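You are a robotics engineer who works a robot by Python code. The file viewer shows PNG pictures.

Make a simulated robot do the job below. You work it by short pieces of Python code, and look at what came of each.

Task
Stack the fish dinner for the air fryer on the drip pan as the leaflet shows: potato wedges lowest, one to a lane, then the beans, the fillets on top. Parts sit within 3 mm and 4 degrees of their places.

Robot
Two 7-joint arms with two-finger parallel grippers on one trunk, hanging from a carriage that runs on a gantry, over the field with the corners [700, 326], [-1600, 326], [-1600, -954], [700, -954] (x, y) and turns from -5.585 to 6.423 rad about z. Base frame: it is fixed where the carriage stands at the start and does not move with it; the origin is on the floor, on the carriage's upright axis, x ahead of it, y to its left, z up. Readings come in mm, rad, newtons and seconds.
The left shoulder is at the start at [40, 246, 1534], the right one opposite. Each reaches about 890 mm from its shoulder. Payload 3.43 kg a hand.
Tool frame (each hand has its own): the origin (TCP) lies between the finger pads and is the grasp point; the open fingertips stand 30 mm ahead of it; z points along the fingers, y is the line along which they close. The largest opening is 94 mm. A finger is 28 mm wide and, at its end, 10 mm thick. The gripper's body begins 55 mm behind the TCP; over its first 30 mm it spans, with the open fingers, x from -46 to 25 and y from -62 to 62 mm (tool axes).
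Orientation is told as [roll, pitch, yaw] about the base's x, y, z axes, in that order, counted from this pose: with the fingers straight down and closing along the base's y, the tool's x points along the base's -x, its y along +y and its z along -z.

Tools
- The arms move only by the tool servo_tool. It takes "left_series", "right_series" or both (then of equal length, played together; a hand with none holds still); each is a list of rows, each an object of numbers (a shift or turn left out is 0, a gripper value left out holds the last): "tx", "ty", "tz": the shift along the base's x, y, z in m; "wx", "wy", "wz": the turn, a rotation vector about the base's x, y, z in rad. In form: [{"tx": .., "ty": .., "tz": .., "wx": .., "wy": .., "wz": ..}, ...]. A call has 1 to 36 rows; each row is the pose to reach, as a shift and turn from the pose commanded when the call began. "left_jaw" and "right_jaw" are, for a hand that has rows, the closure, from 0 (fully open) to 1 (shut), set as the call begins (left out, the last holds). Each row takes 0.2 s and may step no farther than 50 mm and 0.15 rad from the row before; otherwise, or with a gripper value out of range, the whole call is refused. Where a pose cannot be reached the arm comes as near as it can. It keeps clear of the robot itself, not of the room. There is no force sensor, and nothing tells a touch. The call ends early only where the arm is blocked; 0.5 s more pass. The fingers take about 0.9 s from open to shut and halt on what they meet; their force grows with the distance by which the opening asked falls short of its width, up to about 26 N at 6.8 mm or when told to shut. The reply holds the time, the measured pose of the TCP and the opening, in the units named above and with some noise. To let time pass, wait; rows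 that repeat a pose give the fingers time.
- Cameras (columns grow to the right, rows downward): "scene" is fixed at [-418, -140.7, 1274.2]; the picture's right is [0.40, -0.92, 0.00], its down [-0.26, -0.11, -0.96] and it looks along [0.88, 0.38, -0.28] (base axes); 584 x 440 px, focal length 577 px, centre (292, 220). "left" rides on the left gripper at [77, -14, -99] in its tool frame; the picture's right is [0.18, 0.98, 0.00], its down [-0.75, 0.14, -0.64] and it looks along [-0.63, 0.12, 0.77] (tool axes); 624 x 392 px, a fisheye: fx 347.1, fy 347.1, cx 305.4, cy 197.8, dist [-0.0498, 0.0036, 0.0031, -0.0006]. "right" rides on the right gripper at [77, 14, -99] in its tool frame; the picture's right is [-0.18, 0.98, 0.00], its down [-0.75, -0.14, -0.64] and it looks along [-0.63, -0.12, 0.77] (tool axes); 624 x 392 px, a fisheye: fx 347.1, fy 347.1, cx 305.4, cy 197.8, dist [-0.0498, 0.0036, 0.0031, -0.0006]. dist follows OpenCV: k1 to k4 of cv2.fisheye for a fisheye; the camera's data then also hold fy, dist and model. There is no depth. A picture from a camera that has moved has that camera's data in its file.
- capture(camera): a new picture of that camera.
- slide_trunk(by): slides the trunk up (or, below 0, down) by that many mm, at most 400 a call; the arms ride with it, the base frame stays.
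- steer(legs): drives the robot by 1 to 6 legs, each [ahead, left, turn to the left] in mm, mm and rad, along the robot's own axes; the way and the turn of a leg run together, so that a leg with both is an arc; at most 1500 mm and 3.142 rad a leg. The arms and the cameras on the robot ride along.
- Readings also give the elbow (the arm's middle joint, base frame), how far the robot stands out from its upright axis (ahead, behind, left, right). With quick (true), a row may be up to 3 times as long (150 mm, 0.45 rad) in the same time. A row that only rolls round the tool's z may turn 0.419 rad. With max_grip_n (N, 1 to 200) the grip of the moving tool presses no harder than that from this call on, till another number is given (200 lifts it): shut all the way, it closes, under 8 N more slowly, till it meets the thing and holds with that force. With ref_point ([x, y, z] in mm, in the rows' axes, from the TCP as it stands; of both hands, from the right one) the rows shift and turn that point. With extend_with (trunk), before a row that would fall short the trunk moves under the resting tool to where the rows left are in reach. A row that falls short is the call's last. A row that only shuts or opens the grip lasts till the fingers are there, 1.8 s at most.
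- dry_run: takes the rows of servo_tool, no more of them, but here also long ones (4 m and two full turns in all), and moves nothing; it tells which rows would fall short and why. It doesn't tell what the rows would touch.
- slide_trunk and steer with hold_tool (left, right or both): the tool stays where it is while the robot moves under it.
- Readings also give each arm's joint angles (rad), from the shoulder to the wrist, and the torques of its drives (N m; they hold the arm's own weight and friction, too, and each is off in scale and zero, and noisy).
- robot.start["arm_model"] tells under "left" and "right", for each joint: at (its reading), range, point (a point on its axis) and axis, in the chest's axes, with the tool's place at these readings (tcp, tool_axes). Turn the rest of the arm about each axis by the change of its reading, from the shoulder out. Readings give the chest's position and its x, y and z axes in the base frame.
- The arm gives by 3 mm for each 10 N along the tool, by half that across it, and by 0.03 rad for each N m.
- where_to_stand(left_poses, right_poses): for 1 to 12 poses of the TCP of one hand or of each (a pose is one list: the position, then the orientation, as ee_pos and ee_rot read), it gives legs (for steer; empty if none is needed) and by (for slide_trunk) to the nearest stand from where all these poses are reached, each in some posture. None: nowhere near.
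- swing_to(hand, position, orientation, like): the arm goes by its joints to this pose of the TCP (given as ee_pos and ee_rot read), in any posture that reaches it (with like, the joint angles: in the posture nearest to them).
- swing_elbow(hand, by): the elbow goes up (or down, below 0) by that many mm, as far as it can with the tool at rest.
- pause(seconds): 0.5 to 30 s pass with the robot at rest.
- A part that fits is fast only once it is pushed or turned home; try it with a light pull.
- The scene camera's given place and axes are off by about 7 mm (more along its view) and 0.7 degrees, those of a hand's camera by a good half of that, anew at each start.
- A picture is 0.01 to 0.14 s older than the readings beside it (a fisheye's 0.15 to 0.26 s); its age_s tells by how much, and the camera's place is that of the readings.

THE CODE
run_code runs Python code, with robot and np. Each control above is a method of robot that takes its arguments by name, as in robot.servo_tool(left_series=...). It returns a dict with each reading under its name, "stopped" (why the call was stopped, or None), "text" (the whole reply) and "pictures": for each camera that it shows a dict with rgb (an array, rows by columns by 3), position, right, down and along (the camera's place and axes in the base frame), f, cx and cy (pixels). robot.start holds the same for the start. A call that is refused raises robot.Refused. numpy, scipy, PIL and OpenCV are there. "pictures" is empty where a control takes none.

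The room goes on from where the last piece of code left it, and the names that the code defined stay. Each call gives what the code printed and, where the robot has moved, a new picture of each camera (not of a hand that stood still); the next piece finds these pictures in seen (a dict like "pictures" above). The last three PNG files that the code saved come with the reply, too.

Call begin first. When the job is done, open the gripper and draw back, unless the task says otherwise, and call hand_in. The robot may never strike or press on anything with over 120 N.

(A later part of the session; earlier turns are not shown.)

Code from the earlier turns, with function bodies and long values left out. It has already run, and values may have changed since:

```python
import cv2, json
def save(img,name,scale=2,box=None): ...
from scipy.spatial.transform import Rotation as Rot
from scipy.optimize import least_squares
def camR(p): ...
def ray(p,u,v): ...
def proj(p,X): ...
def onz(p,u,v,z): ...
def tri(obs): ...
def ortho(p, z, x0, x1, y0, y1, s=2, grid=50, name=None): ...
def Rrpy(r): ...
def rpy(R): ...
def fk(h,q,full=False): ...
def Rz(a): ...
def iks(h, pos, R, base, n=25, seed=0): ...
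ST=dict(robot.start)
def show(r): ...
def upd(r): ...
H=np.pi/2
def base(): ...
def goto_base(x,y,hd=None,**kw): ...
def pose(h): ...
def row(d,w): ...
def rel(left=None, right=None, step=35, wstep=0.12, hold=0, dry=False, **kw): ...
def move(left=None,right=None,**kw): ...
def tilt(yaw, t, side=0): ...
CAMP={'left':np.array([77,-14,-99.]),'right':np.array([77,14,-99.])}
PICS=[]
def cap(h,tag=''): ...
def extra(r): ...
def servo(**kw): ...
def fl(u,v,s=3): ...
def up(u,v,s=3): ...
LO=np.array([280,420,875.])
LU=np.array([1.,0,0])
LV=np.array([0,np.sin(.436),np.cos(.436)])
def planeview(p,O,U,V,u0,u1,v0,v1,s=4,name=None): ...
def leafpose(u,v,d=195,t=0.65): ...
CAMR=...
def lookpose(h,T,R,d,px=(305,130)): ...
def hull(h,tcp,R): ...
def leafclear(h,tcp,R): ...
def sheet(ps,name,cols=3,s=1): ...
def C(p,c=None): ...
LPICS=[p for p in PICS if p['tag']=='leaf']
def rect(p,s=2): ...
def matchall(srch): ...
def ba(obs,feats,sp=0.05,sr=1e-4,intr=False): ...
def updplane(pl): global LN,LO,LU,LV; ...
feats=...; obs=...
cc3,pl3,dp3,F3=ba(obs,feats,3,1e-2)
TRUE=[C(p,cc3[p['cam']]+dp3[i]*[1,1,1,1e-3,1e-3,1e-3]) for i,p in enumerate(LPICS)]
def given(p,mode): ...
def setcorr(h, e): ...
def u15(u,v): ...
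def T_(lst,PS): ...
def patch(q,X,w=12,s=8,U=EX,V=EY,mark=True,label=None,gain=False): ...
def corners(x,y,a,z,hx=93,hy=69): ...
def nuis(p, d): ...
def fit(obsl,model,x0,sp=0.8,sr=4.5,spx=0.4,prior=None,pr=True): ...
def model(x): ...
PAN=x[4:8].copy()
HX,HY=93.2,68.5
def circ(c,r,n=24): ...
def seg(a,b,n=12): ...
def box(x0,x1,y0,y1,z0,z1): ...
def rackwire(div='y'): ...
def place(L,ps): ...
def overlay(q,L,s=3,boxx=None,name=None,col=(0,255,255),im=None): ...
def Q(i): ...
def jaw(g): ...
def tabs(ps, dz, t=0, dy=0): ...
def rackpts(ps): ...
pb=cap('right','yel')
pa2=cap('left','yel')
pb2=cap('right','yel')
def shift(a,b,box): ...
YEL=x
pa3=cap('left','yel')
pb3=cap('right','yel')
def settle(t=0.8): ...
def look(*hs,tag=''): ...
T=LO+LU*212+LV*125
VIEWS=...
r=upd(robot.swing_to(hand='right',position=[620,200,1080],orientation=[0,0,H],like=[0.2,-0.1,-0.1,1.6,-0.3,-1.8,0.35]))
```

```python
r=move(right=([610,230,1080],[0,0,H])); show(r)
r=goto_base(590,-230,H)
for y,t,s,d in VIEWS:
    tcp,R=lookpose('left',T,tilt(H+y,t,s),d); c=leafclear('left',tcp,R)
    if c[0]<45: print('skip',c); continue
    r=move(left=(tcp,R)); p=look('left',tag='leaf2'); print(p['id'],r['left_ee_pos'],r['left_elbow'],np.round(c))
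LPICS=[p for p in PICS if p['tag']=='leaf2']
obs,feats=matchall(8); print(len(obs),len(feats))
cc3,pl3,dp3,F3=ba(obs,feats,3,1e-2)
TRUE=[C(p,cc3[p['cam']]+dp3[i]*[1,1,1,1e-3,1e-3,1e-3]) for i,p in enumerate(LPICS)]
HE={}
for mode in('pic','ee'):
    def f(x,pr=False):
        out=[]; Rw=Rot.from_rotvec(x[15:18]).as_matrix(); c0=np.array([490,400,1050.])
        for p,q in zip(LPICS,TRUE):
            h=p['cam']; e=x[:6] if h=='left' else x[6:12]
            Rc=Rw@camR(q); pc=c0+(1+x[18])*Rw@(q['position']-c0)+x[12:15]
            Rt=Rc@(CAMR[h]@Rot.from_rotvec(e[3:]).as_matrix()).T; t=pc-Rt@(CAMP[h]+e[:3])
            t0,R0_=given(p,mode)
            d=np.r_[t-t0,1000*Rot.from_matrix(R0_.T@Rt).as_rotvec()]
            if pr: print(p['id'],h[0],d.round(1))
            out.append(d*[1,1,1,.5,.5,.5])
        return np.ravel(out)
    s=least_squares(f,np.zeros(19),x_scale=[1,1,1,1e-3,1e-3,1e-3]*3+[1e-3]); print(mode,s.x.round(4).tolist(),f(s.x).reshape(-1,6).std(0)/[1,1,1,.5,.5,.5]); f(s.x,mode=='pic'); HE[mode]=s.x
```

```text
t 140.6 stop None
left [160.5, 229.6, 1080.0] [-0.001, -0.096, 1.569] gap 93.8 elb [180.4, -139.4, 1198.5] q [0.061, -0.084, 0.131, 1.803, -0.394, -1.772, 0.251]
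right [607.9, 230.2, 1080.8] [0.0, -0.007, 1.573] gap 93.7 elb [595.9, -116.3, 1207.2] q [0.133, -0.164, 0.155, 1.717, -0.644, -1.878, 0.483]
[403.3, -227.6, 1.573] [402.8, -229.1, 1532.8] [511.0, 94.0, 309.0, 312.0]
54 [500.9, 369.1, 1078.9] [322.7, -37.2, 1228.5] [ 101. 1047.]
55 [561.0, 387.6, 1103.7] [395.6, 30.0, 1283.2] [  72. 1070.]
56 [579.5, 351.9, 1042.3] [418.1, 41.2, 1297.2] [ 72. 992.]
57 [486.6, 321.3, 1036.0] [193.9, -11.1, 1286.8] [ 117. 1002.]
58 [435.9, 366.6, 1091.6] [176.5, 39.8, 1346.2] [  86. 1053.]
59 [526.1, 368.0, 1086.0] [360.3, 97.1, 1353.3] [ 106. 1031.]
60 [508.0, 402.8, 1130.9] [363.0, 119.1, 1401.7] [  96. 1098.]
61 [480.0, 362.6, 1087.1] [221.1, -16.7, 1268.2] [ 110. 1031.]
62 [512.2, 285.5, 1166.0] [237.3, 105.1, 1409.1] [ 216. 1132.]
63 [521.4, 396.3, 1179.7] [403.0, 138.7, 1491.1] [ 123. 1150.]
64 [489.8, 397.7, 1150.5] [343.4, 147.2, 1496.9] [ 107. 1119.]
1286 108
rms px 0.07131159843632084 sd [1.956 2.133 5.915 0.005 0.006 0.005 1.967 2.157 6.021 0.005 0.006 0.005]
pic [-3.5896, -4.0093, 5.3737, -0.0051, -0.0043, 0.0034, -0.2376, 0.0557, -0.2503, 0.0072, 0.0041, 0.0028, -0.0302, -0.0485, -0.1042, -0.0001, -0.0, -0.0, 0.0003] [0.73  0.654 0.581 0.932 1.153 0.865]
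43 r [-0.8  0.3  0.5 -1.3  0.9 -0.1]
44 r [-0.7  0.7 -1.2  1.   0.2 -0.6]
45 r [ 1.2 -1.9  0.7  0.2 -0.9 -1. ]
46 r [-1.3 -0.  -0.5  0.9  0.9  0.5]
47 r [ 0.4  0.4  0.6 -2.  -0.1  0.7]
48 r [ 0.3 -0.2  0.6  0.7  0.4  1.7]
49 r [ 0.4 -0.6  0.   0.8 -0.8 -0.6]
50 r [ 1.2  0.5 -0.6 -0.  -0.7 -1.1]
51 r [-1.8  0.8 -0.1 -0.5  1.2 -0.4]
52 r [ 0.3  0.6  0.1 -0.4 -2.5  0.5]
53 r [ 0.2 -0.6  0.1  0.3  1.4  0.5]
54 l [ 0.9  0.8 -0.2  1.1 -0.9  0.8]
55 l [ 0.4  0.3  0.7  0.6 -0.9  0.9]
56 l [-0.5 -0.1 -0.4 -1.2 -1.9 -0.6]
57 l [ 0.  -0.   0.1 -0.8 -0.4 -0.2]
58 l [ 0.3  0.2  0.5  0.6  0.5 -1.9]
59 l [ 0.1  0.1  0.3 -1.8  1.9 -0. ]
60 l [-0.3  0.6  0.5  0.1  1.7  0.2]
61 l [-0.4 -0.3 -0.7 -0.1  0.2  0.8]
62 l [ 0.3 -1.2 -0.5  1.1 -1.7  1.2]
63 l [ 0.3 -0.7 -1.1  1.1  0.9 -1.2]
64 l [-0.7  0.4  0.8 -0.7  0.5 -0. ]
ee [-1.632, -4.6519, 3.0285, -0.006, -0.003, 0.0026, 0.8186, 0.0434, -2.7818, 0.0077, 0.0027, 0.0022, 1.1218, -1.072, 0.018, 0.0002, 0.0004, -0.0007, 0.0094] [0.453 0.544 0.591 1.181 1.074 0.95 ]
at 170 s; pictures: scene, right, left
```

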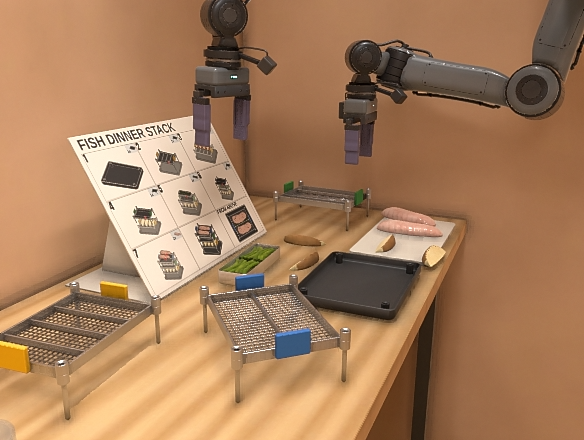

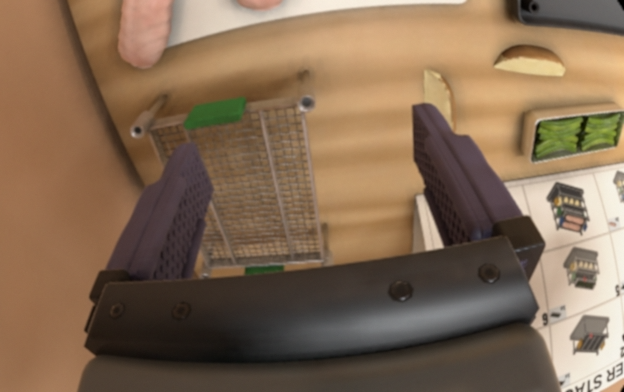

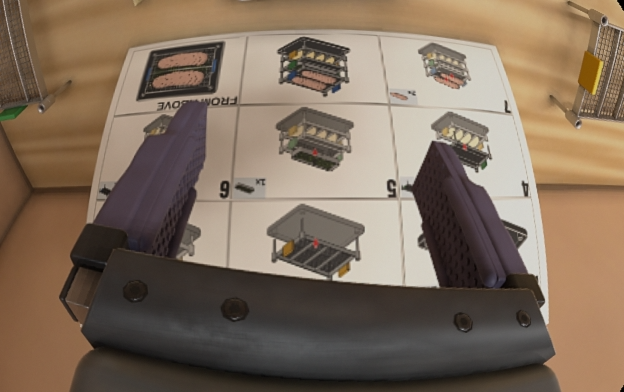

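```python
# refine nominal mount from all pictures
for h in('left','right'):
    ps=[p for p in PICS if p['cam']==h]
    CAMP[h]=np.mean([p['Rt'].T@(p['position']-p['tcp']) for p in ps],0)
    CAMR[h]=Rot.from_matrix([p['Rt'].T@camR(p) for p in ps]).mean().as_matrix(); print(h,CAMP[h],CAMR[h].T)
def avgpose(p):
    t1,R1=given(p,'pic'); t2,R2=given(p,'ee')
    return (t1+t2)/2,Rot.from_matrix([R1,R2]).mean().as_matrix()
def f(x,sc=None):
    out=[]; Rw=Rot.from_rotvec(x[15:18]).as_matrix(); c0=np.array([490,400,1050.])
    for p,q in zip(LPICS,TRUE):
        h=p['cam']; e=x[:6] if h=='left' else x[6:12]
        Rc=Rw@camR(q); pc=c0+(1+(x[18] if sc is None else sc))*Rw@(q['position']-c0)+x[12:15]
        Rt=Rc@(CAMR[h]@Rot.from_rotvec(e[3:]).as_matrix()).T; t=pc-Rt@(CAMP[h]+e[:3])
        t0,R0_=avgpose(p); out.append(np.r_[(t-t0)/.45,1000*Rot.from_matrix(R0_.T@Rt).as_rotvec()/.8])
    return np.ravel(out)
s=least_squares(f,np.zeros(19),x_scale=[1,1,1,1e-3,1e-3,1e-3]*3+[1e-3]); print(s.x.round(4).tolist(),f(s.x).reshape(-1,6).std(0),np.sqrt(np.diag(np.linalg.inv(s.jac.T@s.jac))).round(4).tolist())
HEX=s.x
updplane(pl3)
q=TRUE[-3]
a=planeview(q,LO,LU,LV,-10,20,-10,110,8); b=planeview(q,LO,LU,LV,405,435,-10,110,8)
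for k,q in enumerate([TRUE[-3],TRUE[-2],TRUE[8]]):
  for u0 in(-10,405):
    g=cv2.cvtColor(planeview(q,LO,LU,LV,u0,u0+30,20,50,8),cv2.COLOR_RGB2HSV)[...,1].astype(float).mean(0); d=np.abs(np.gradient(g)); i=d.argmax(); w=d[max(i-12,0):i+13]; print(k,u0+(np.sum(w*np.arange(max(i-12,0),max(i-12,0)+len(w)))/w.sum()+.5)/8)
MOUNT={'left':(CAMP['left']+HEX[:3],CAMR['left']@Rot.from_rotvec(HEX[3:6]).as_matrix()),'right':(CAMP['right']+HEX[6:9],CAMR['right']@Rot.from_rotvec(HEX[9:12]).as_matrix())}
def toolcam(p):
    q=dict(p); t,R=MOUNT[p['cam']]; q['position']=t; q['right'],q['down'],q['along']=R.T; return q
def fingerwire(g): return box(-14,14,g/2,g/2+10,0,30)+box(-14,14,-g/2-10,-g/2,0,30)
overlay(toolcam(LPICS[-1]),fingerwire(94),5,(140,80,480,230),'a.png'); overlay(toolcam(LPICS[10]),fingerwire(94),5,(140,80,480,230),'b.png');
```

```text
left [ 76.968 -13.324 -99.265] [[ 0.184  0.983  0.   ]
 [-0.754  0.141 -0.642]
 [-0.631  0.118  0.767]]
right [ 76.745  14.987 -99.899] [[-0.184  0.983 -0.   ]
 [-0.753 -0.141 -0.642]
 [-0.631 -0.118  0.766]]
[-2.6046, -4.6651, 4.3288, -0.0052, -0.0042, 0.0039, 0.4167, -0.4441, -1.0678, 0.0074, 0.0039, 0.0031, 0.5462, -0.5605, -0.0427, 0.0001, 0.0002, -0.0003, 0.0049] [0.894 1.156 0.81  1.047 1.092 0.854] [0.5218, 0.2991, 0.7743, 0.0005, 0.0005, 0.0005, 0.5291, 0.2968, 0.79, 0.0005, 0.0005, 0.0005, 0.2543, 0.3506, 0.3002, 0.0004, 0.0004, 0.0005, 0.003]
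0 -1.3353190290347534
0 418.41727009552477
1 -1.0841660205466166
1 418.4264537203272
2 -1.0023061365430141
2 419.3773145983354
at 170 s; pictures: a.png, b.png
```

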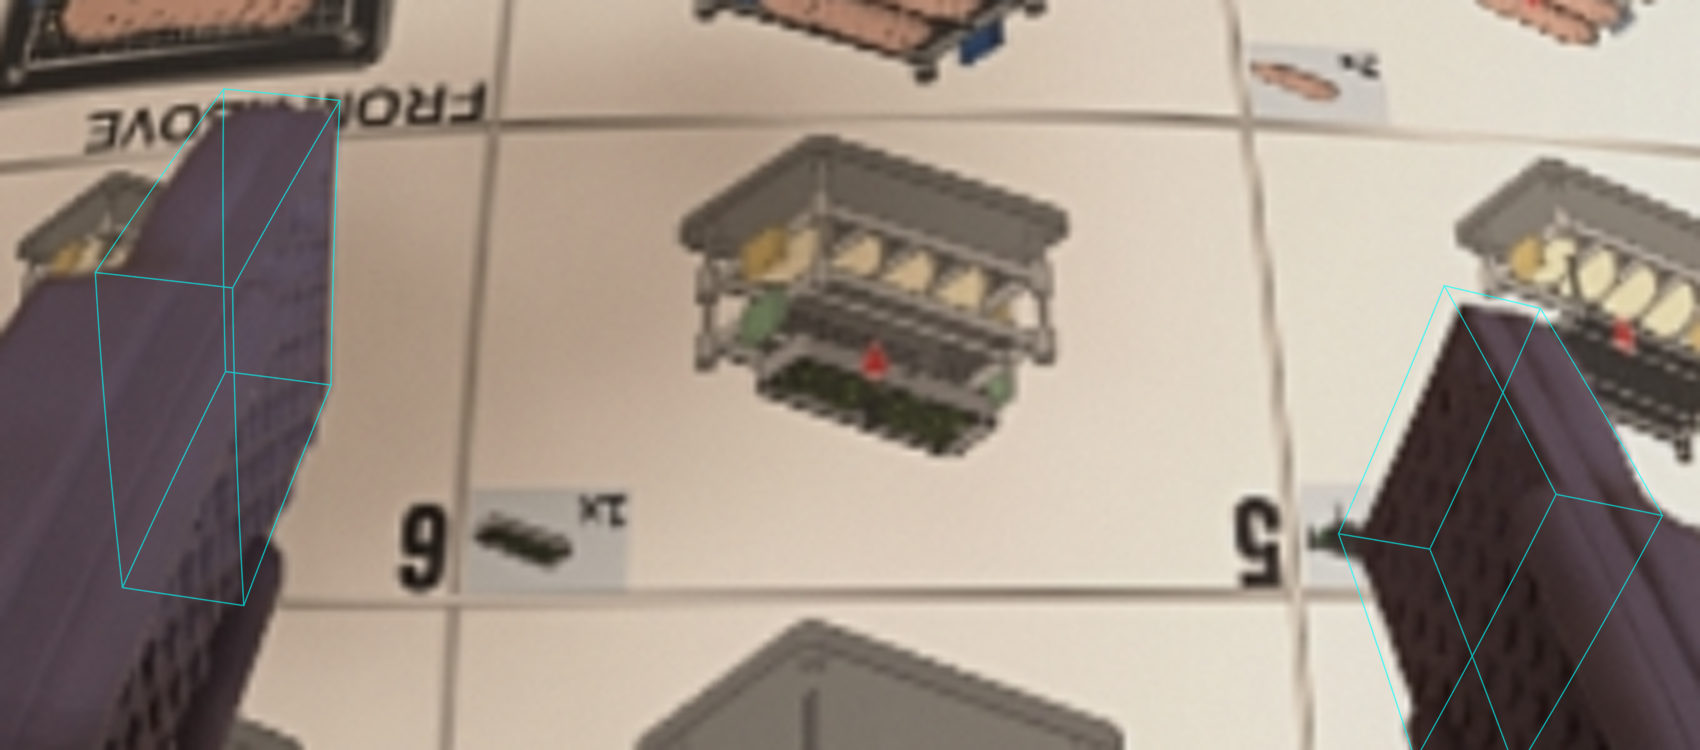

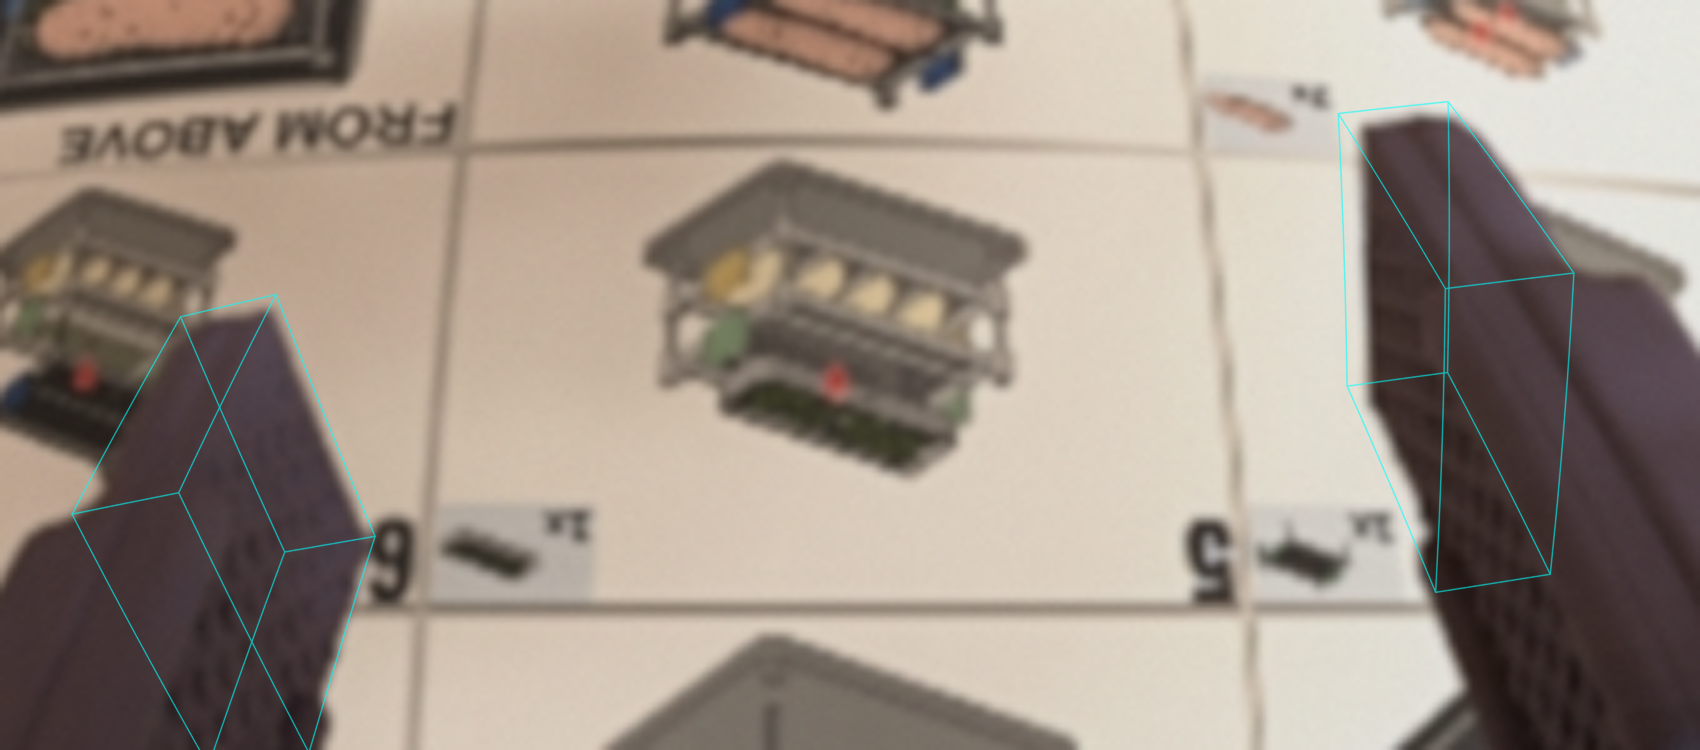

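```python
s=least_squares(lambda x:f(x,0.0015),np.zeros(19),x_scale=[1,1,1,1e-3,1e-3,1e-3]*3+[1e-3]); HEX=s.x; print(HEX.round(4).tolist())
MOUNT={'left':(CAMP['left']+HEX[:3]+[0,-.3,0],CAMR['left']@Rot.from_rotvec(HEX[3:6]).as_matrix()),'right':(CAMP['right']+HEX[6:9]+[0,-.3,0],CAMR['right']@Rot.from_rotvec(HEX[9:12]).as_matrix())}
C_old=C
def C(p,c=None):
    if p['cam']=='scene' or c is not None: return C_old(p,c)
    t,R=avgpose(p); m,Rm=MOUNT[p['cam']]; q=dict(p)
    q['position']=t+R@m; q['right'],q['down'],q['along']=(R@Rm).T
    return q
fit.__defaults__=(0.5,1.2,0.4,None,True)
PP2=[]
for pos,R in [([490,130,1110],tilt(H,-0.3)),([430,80,1010],tilt(H,-0.15)),([560,90,1010],tilt(H,-0.15)),([560,150,1020],tilt(H-0.7,-0.3))]:
    r=move(left=(pos,R)); PP2.append(look('left',tag='pan')); print(r['left_ee_pos'],r['left_elbow'],r['left_joint angles'])
cp=corners(*PAN,HX,HY)
sheet([patch(C(p),X,label=f"{p['id']} {k}",gain=True) for k,X in enumerate(cp) for p in PP2],'b.png',4,1.3)
sheet(PP2,'a.png',2,1.5)
```

```text
[-3.1019, -4.5659, 5.1347, -0.0052, -0.0042, 0.0039, -0.09, -0.5305, -0.2427, 0.0074, 0.0039, 0.0031, 0.5495, -0.2887, -0.1891, 0.0001, 0.0002, -0.0003, 0.0]
[489.3, 130.0, 1108.8] [239.6, 130.3, 1469.7] [1.403, 0.401, -1.89, 1.728, -1.286, 0.079, 2.889]
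[431.4, 80.8, 1010.6] [189.3, 91.0, 1422.9] [1.25, 0.546, -2.059, 1.827, -1.042, -0.281, 2.808]
[558.7, 88.8, 1008.8] [301.4, 119.0, 1399.4] [1.203, 0.194, -1.977, 1.604, -1.127, -0.227, 2.978]
[562.7, 150.3, 1020.4] [390.2, 132.5, 1434.9] [1.319, -0.059, -2.119, 1.237, -1.234, 0.105, 2.21]
at 180 s; pictures: scene, left, b.png, a.png
```

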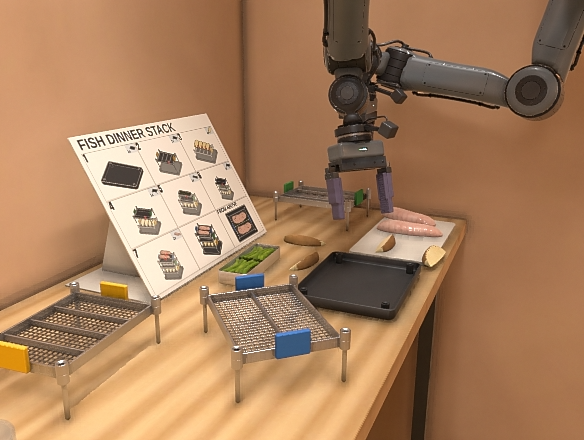

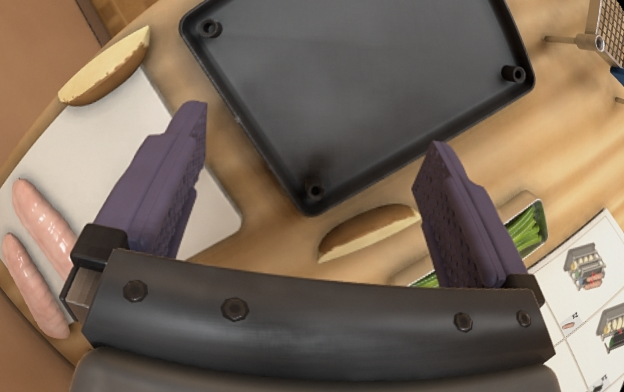

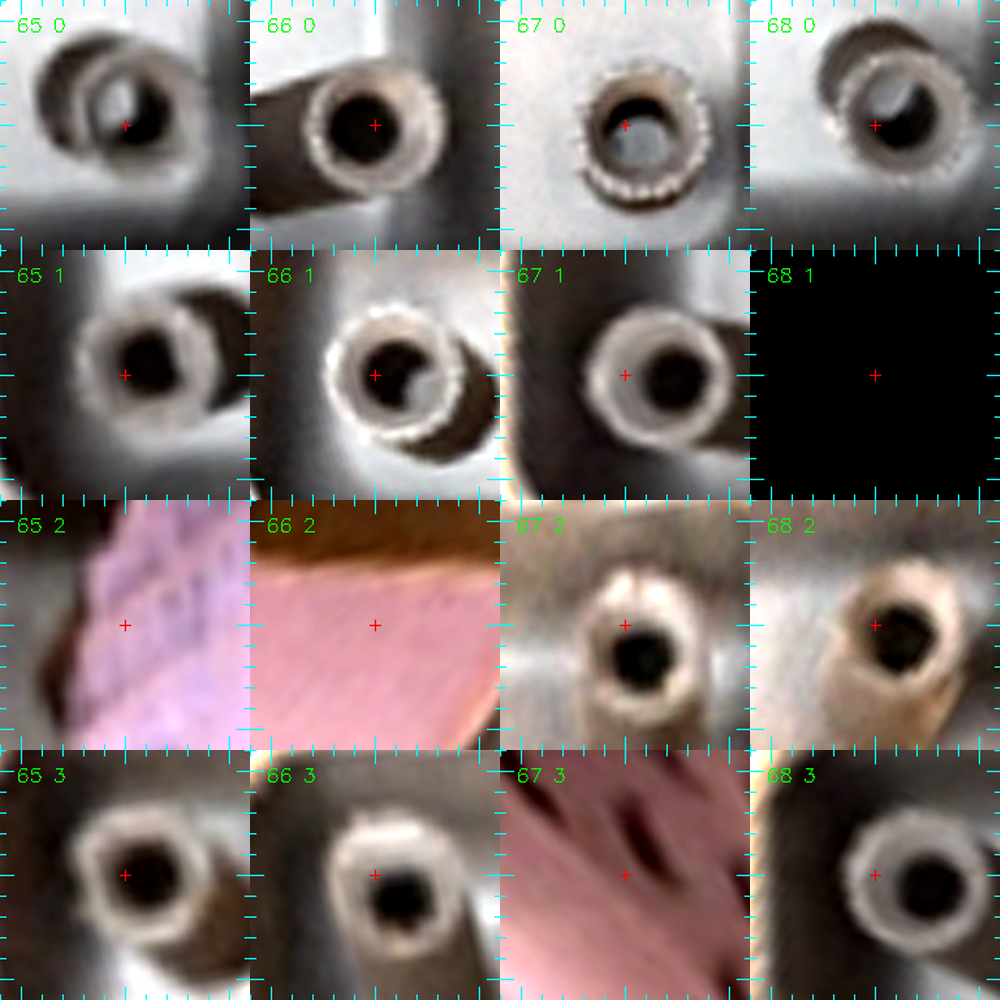

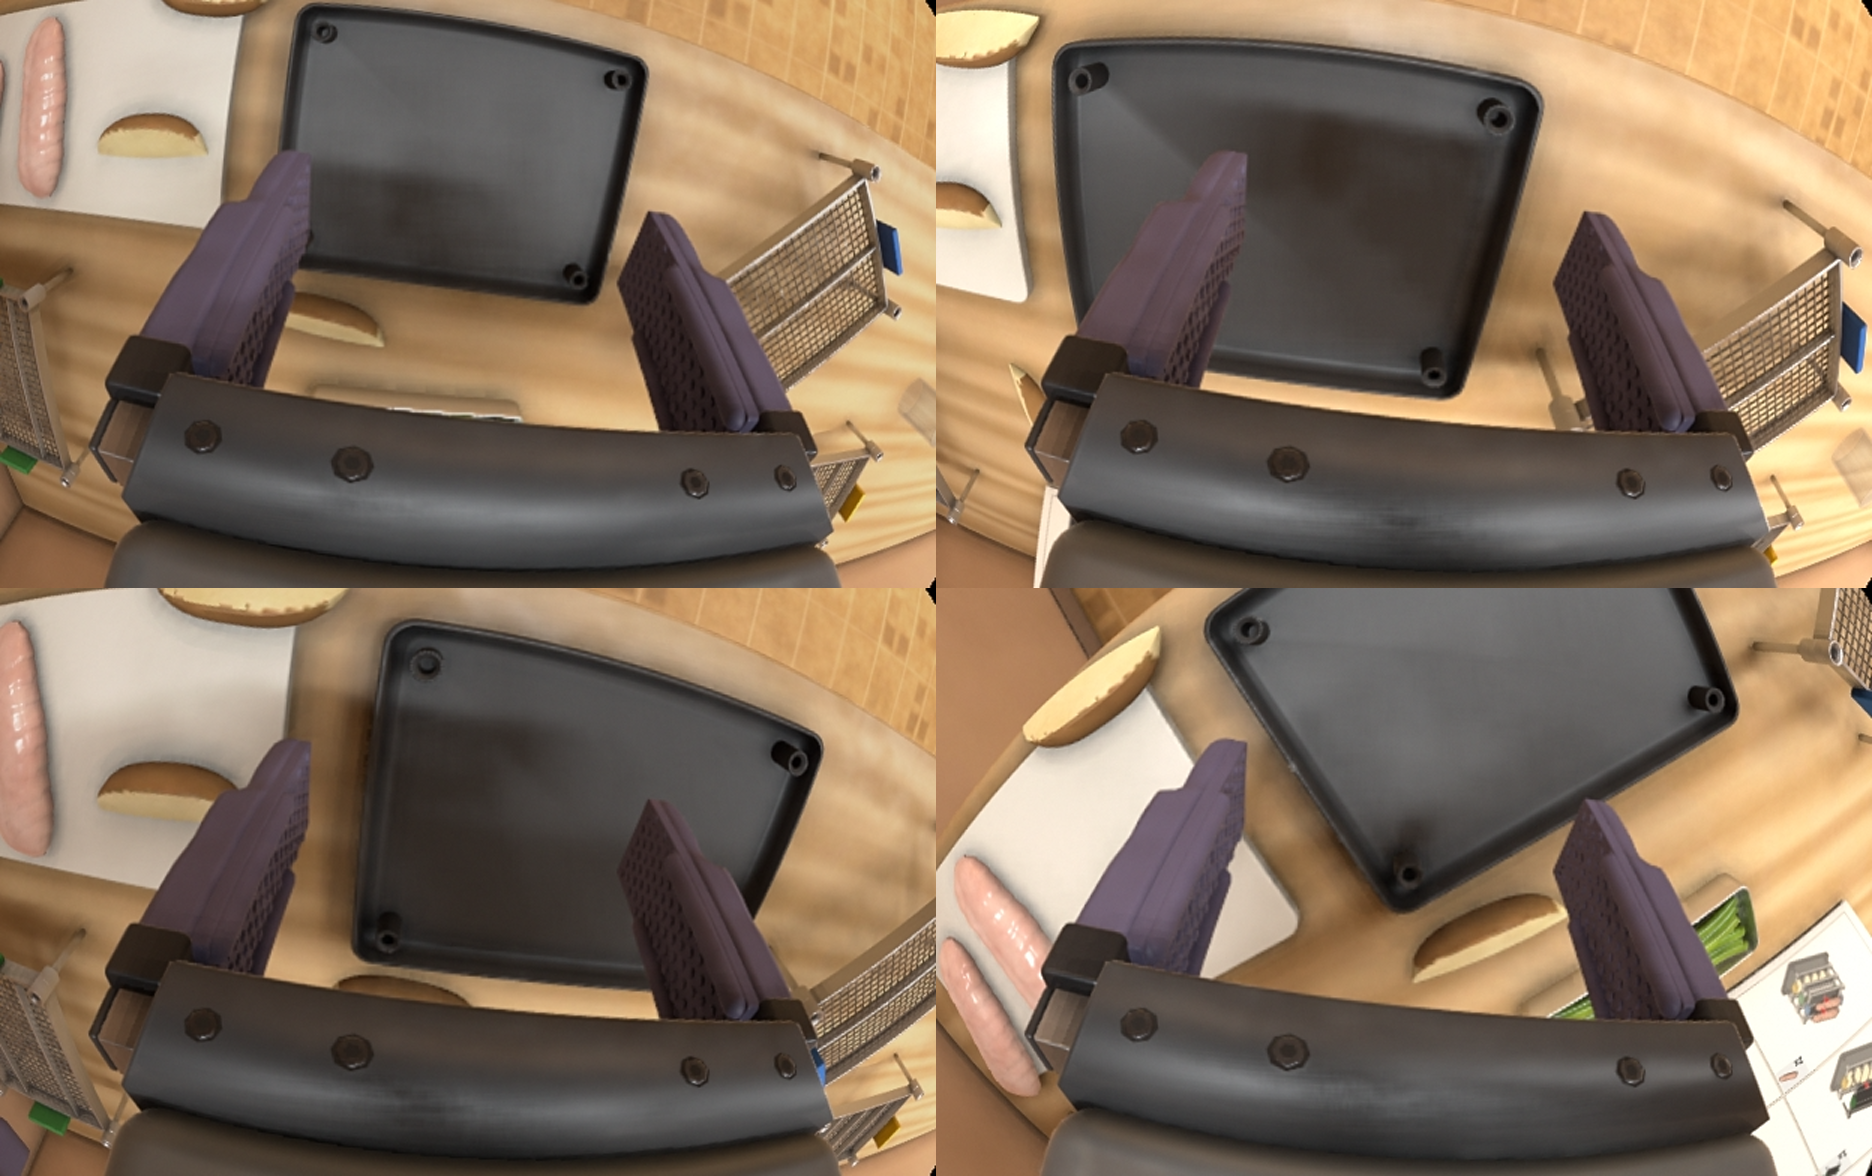

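```python
op=[(65,0,1.5,.5),(66,0,.1,-.2),(67,0,1.9,-.5),(68,0,3,.8),(65,1,2.4,.5),(66,1,1.8,.2),(67,1,3.4,-.2),(67,2,1.6,-1.9),(68,2,2.9,.3),(65,3,1.6,0),(66,3,1.9,-1),(68,3,4.1,-.5)]
OBSP=[(i,k,proj(C(PICS[i]),cp[k]+[a,b,0])) for i,k,a,b in op]
x,nu=fit(OBSP,lambda x:dict(enumerate(corners(*x))),[*PAN,HX,HY]); print(nu)
x,nu=fit(OBSP,lambda x:dict(enumerate(corners(*x,93,68))),[*PAN]);
PAN=x
r=move(left=([400,250,1085],[0,0,H]))
try:
    r=upd(robot.swing_to(hand='left',position=[470,270,1085],orientation=[0,0,H],like=[0.335,-0.16,-0.13,1.41,-0.49,-1.8,0.65])); extra(r)
except robot.Refused as e: print(e)
r=move(left=([497,290,1080],[0,0,H]),right=([683,290,1080],[0,0,H])); show(r)
```

```text
x [485.6712, 126.3015, 0.0121, 904.4029, 93.8448, 68.9519] 
sd [0.317 0.399 0.001 1.001 0.381 0.301] rms 0.4949330044532252 max 1.057044296527394
{65: array([ 0.147,  0.07 , -0.011, -0.064, -0.187, -0.358]), 66: array([ 0.117, -0.296,  0.039, -0.266, -0.314,  0.626]), 67: array([ 0.478,  0.205,  0.164,  0.288, -0.44 ,  0.084]), 68: array([-0.742,  0.021, -0.193,  0.035,  0.802, -0.775])}
x [486.0265, 125.4898, 0.0115, 906.8995] 
sd [0.283 0.284 0.001 0.344] rms 0.7090146823438821 max 1.4759184010084425
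t 186.9 stop None
left [498.1, 291.4, 1079.5] [-0.001, 0.002, 1.568] gap 93.8 elb [402.7, -47.5, 1229.8] q [0.351, -0.164, -0.131, 1.391, -0.513, -1.791, 0.681]
right [685.0, 290.5, 1079.6] [0.001, 0.004, 1.573] gap 93.7 elb [775.7, -50.5, 1230.3] q [0.346, -0.162, -0.113, 1.398, -0.531, -1.794, 0.681]
[584.9, -229.5, 1.567] [588.4, -231.1, 1532.1] [577.0, 94.0, 312.0, 312.0]
at 187 s; pictures: scene, right, left
```

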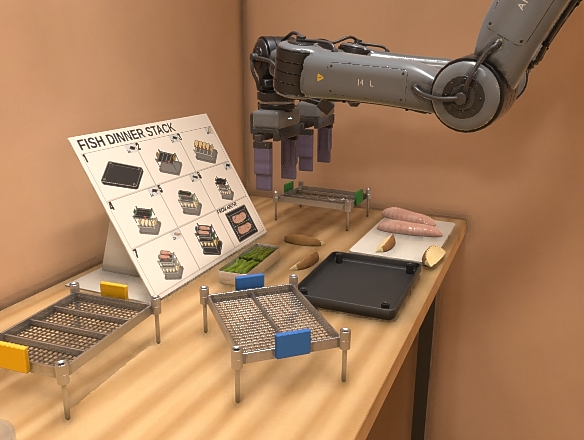

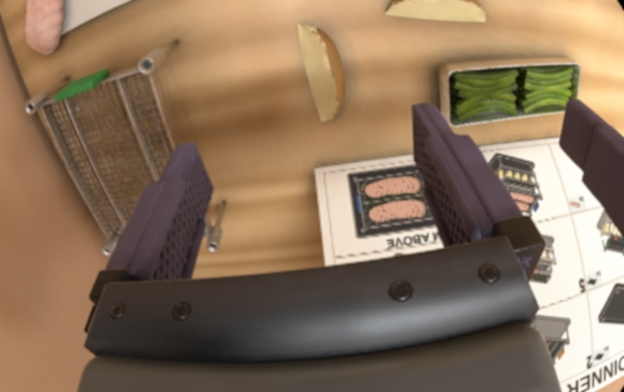

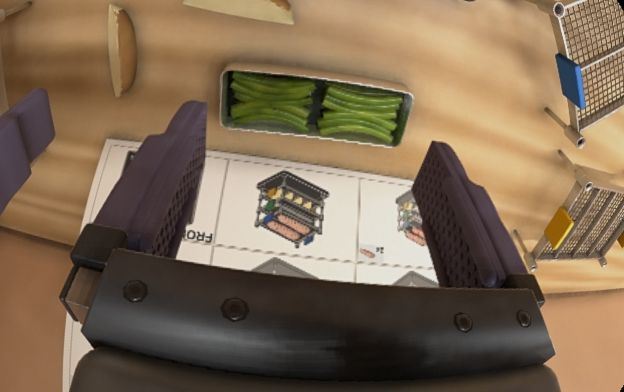

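```python
HX,HY=93.5,68.5
x,nu=fit(OBSP,lambda x:dict(enumerate(corners(*x,HX,HY))),[*PAN]); PAN=x
r=goto_base(108,-125,H+0.063)
r=move(**tabs(YEL,55,-0.1),left_jaw=jaw(36),right_jaw=jaw(36)); show(r)
pa,pb=look('left','right',tag='yel')
W=place(rackwire(),YEL)
overlay(C(pa),W,3,(0,0,624,290),name='a.png'); overlay(C(pb),W,3,(0,0,624,290),name='b.png');
```

```text
x [485.8243, 125.9309, 0.0118, 905.5007] 
sd [0.284 0.285 0.001 0.345] rms 0.5795327019799774 max 1.2866211223668955
t 191.9 stop None
left [-19.1, 386.3, 1007.9] [0.002, 0.099, 1.634] gap 36.3 elb [-101.3, 58.9, 1236.8] q [0.394, -0.122, -0.15, 1.138, -0.471, -1.655, 0.663]
right [167.5, 396.5, 1009.5] [0.001, 0.1, 1.638] gap 35.7 elb [292.0, 84.6, 1237.1] q [0.401, -0.134, -0.164, 1.124, -0.482, -1.649, 0.682]
[110.4, -120.8, 1.627] [111.9, -124.4, 1533.5] [594.0, 94.0, 310.0, 311.0]
at 193 s; pictures: scene, right, left, a.png, b.png
```

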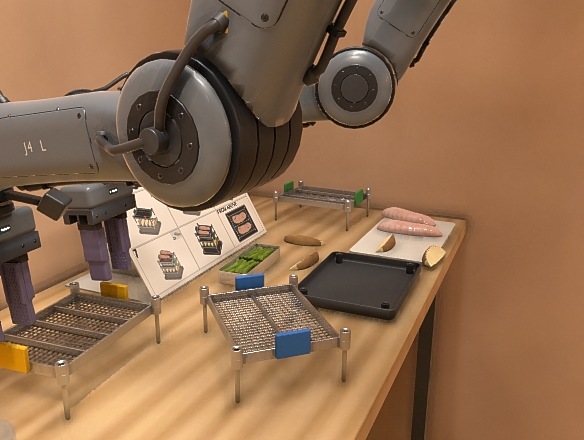

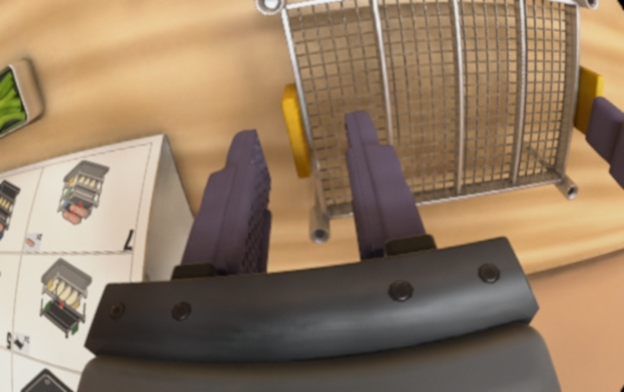

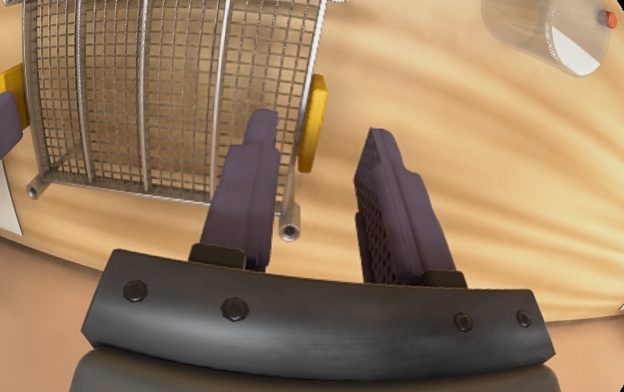

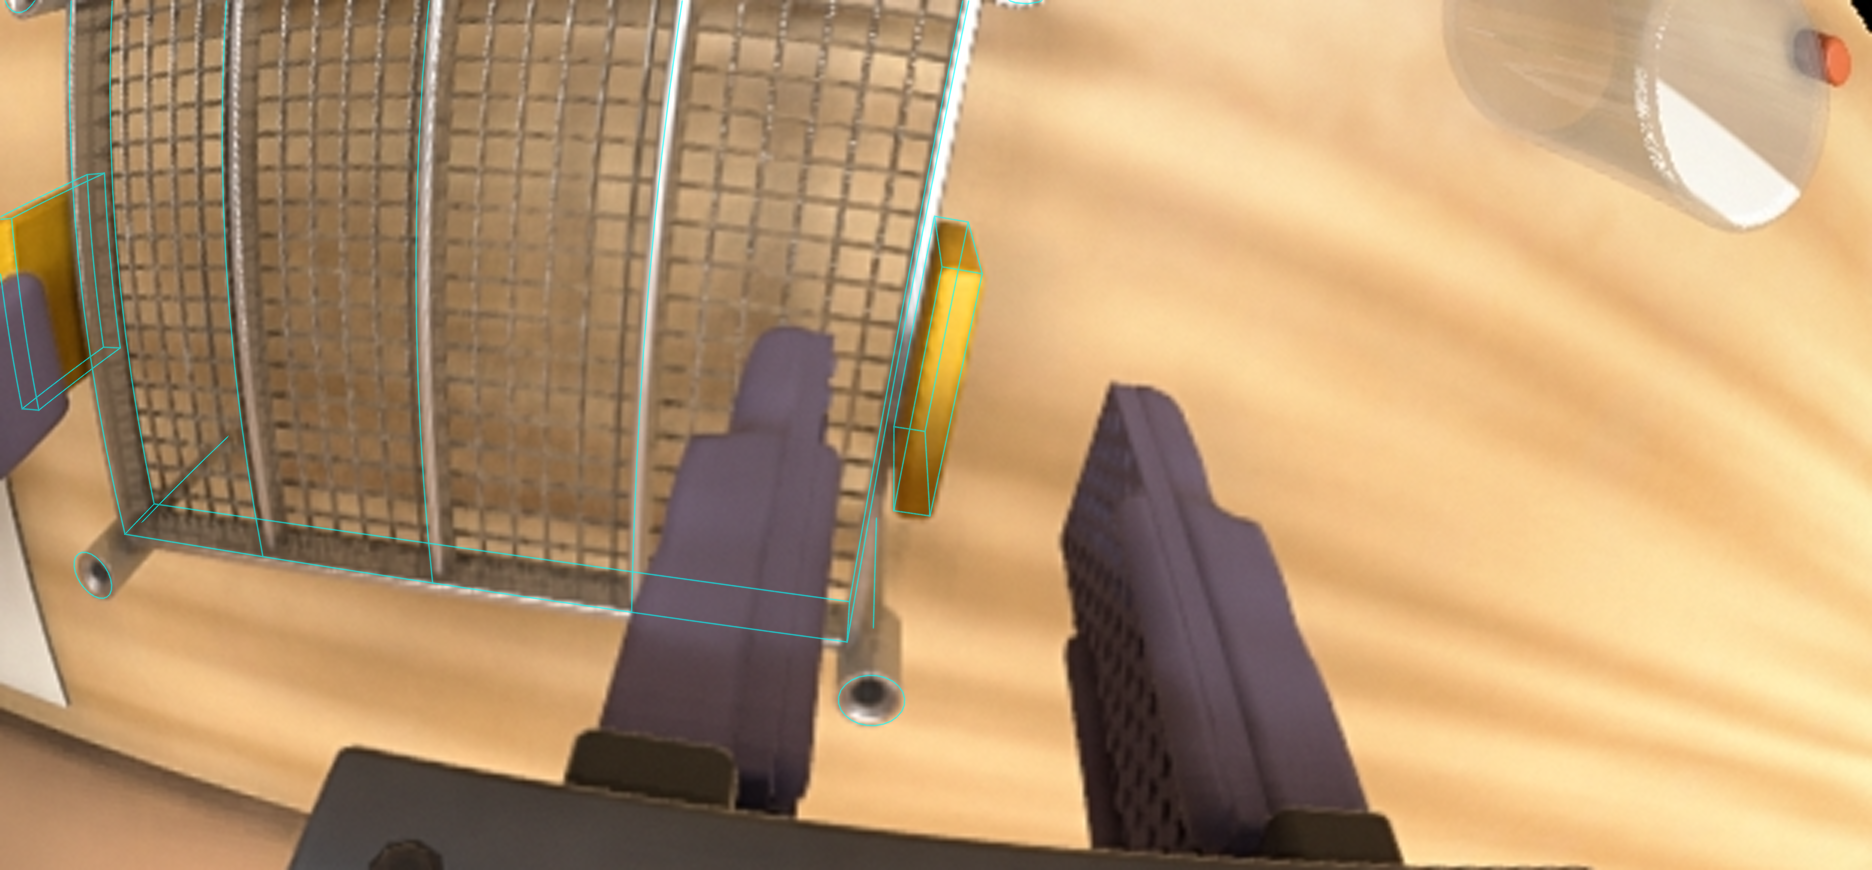

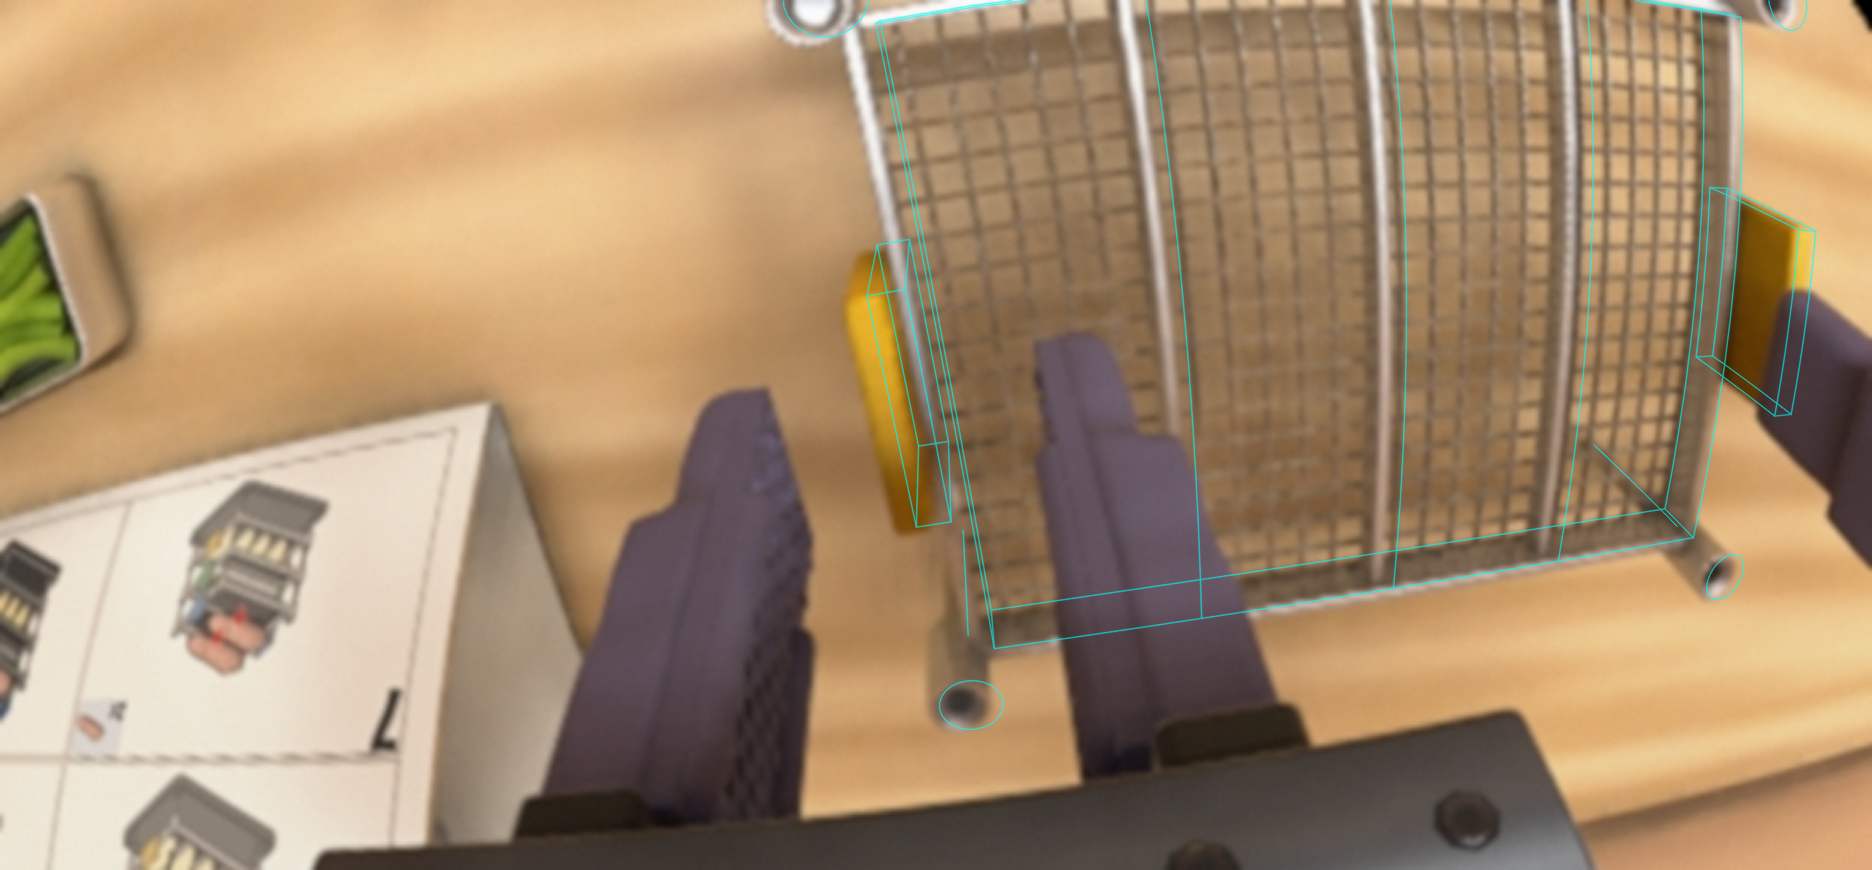

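```python
def own(p,clicks,x0,z=None):
    o=[(p['id'],k,up(u,v),0.5 if k[0]=='c' else 1.0) for k,u,v in clicks]
    x,_=fit(o,rackpts,x0,sp=1e-3,sr=1e-3); return x
xl=own(pa,[('cFR',95,576),('cFL',871,700),('tmNL',962,270),('tmFL',914,516)],YEL)
xr=own(pb,[('cFR',960,707),('cFL',1718,578),('tmNR',866,296),('tmFR',913,533),('toNL',1814,231)],YEL)
D={}
for h,p,xx in(('left',pa,xl),('right',pb,xr)):
    t,R=avgpose(p); tt,Rt=tabs(xx,23.5,-0.1,2)[h]; D[h]=(tt-t,Rot.from_matrix(Rt@R.T).as_rotvec()); print(h,t,D[h])
r=rel(**{h:(D[h][0]*[1,1,0],D[h][1]) for h in D})
r=rel(**{h:(D[h][0]*[0,0,1],[0,0,0]) for h in D},step=12)
pa,pb=look('left','right',tag='yel'); show(ST)
sheet([pa,pb],'a.png',1,2.2)
```

```text
x [75.4666, 391.369, 0.0639, 953.6937] 
sd [0.238 0.353 0.002 0.491] rms 0.4873201609019172 max 0.8171427603335246
x [78.4268, 390.8802, 0.0654, 954.8145] 
sd [0.239 0.318 0.002 0.449] rms 1.064534021411227 max 1.6563933793225942
left [ -18.631  386.213 1008.444] (array([  1.16 ,   1.212, -31.251]), array([-0.   , -0.002,  0.001]))
right [ 167.137  396.278 1009.041] (array([  3.96 ,   2.677, -30.726]), array([ 0.   , -0.001, -0.001]))
t 195.7 stop None
left [-17.0, 387.6, 977.8] [0.002, 0.099, 1.634] gap 36.3 elb [-107.4, 65.0, 1242.9] q [0.424, -0.101, -0.195, 1.016, -0.44, -1.548, 0.663]
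right [172.8, 398.9, 978.2] [0.001, 0.1, 1.638] gap 35.7 elb [300.5, 96.3, 1239.1] q [0.428, -0.106, -0.201, 1.011, -0.454, -1.545, 0.672]
[110.4, -120.8, 1.627] [111.1, -124.4, 1533.3] [596.0, 94.0, 309.0, 309.0]
at 196 s; pictures: scene, right, left, a.png
```

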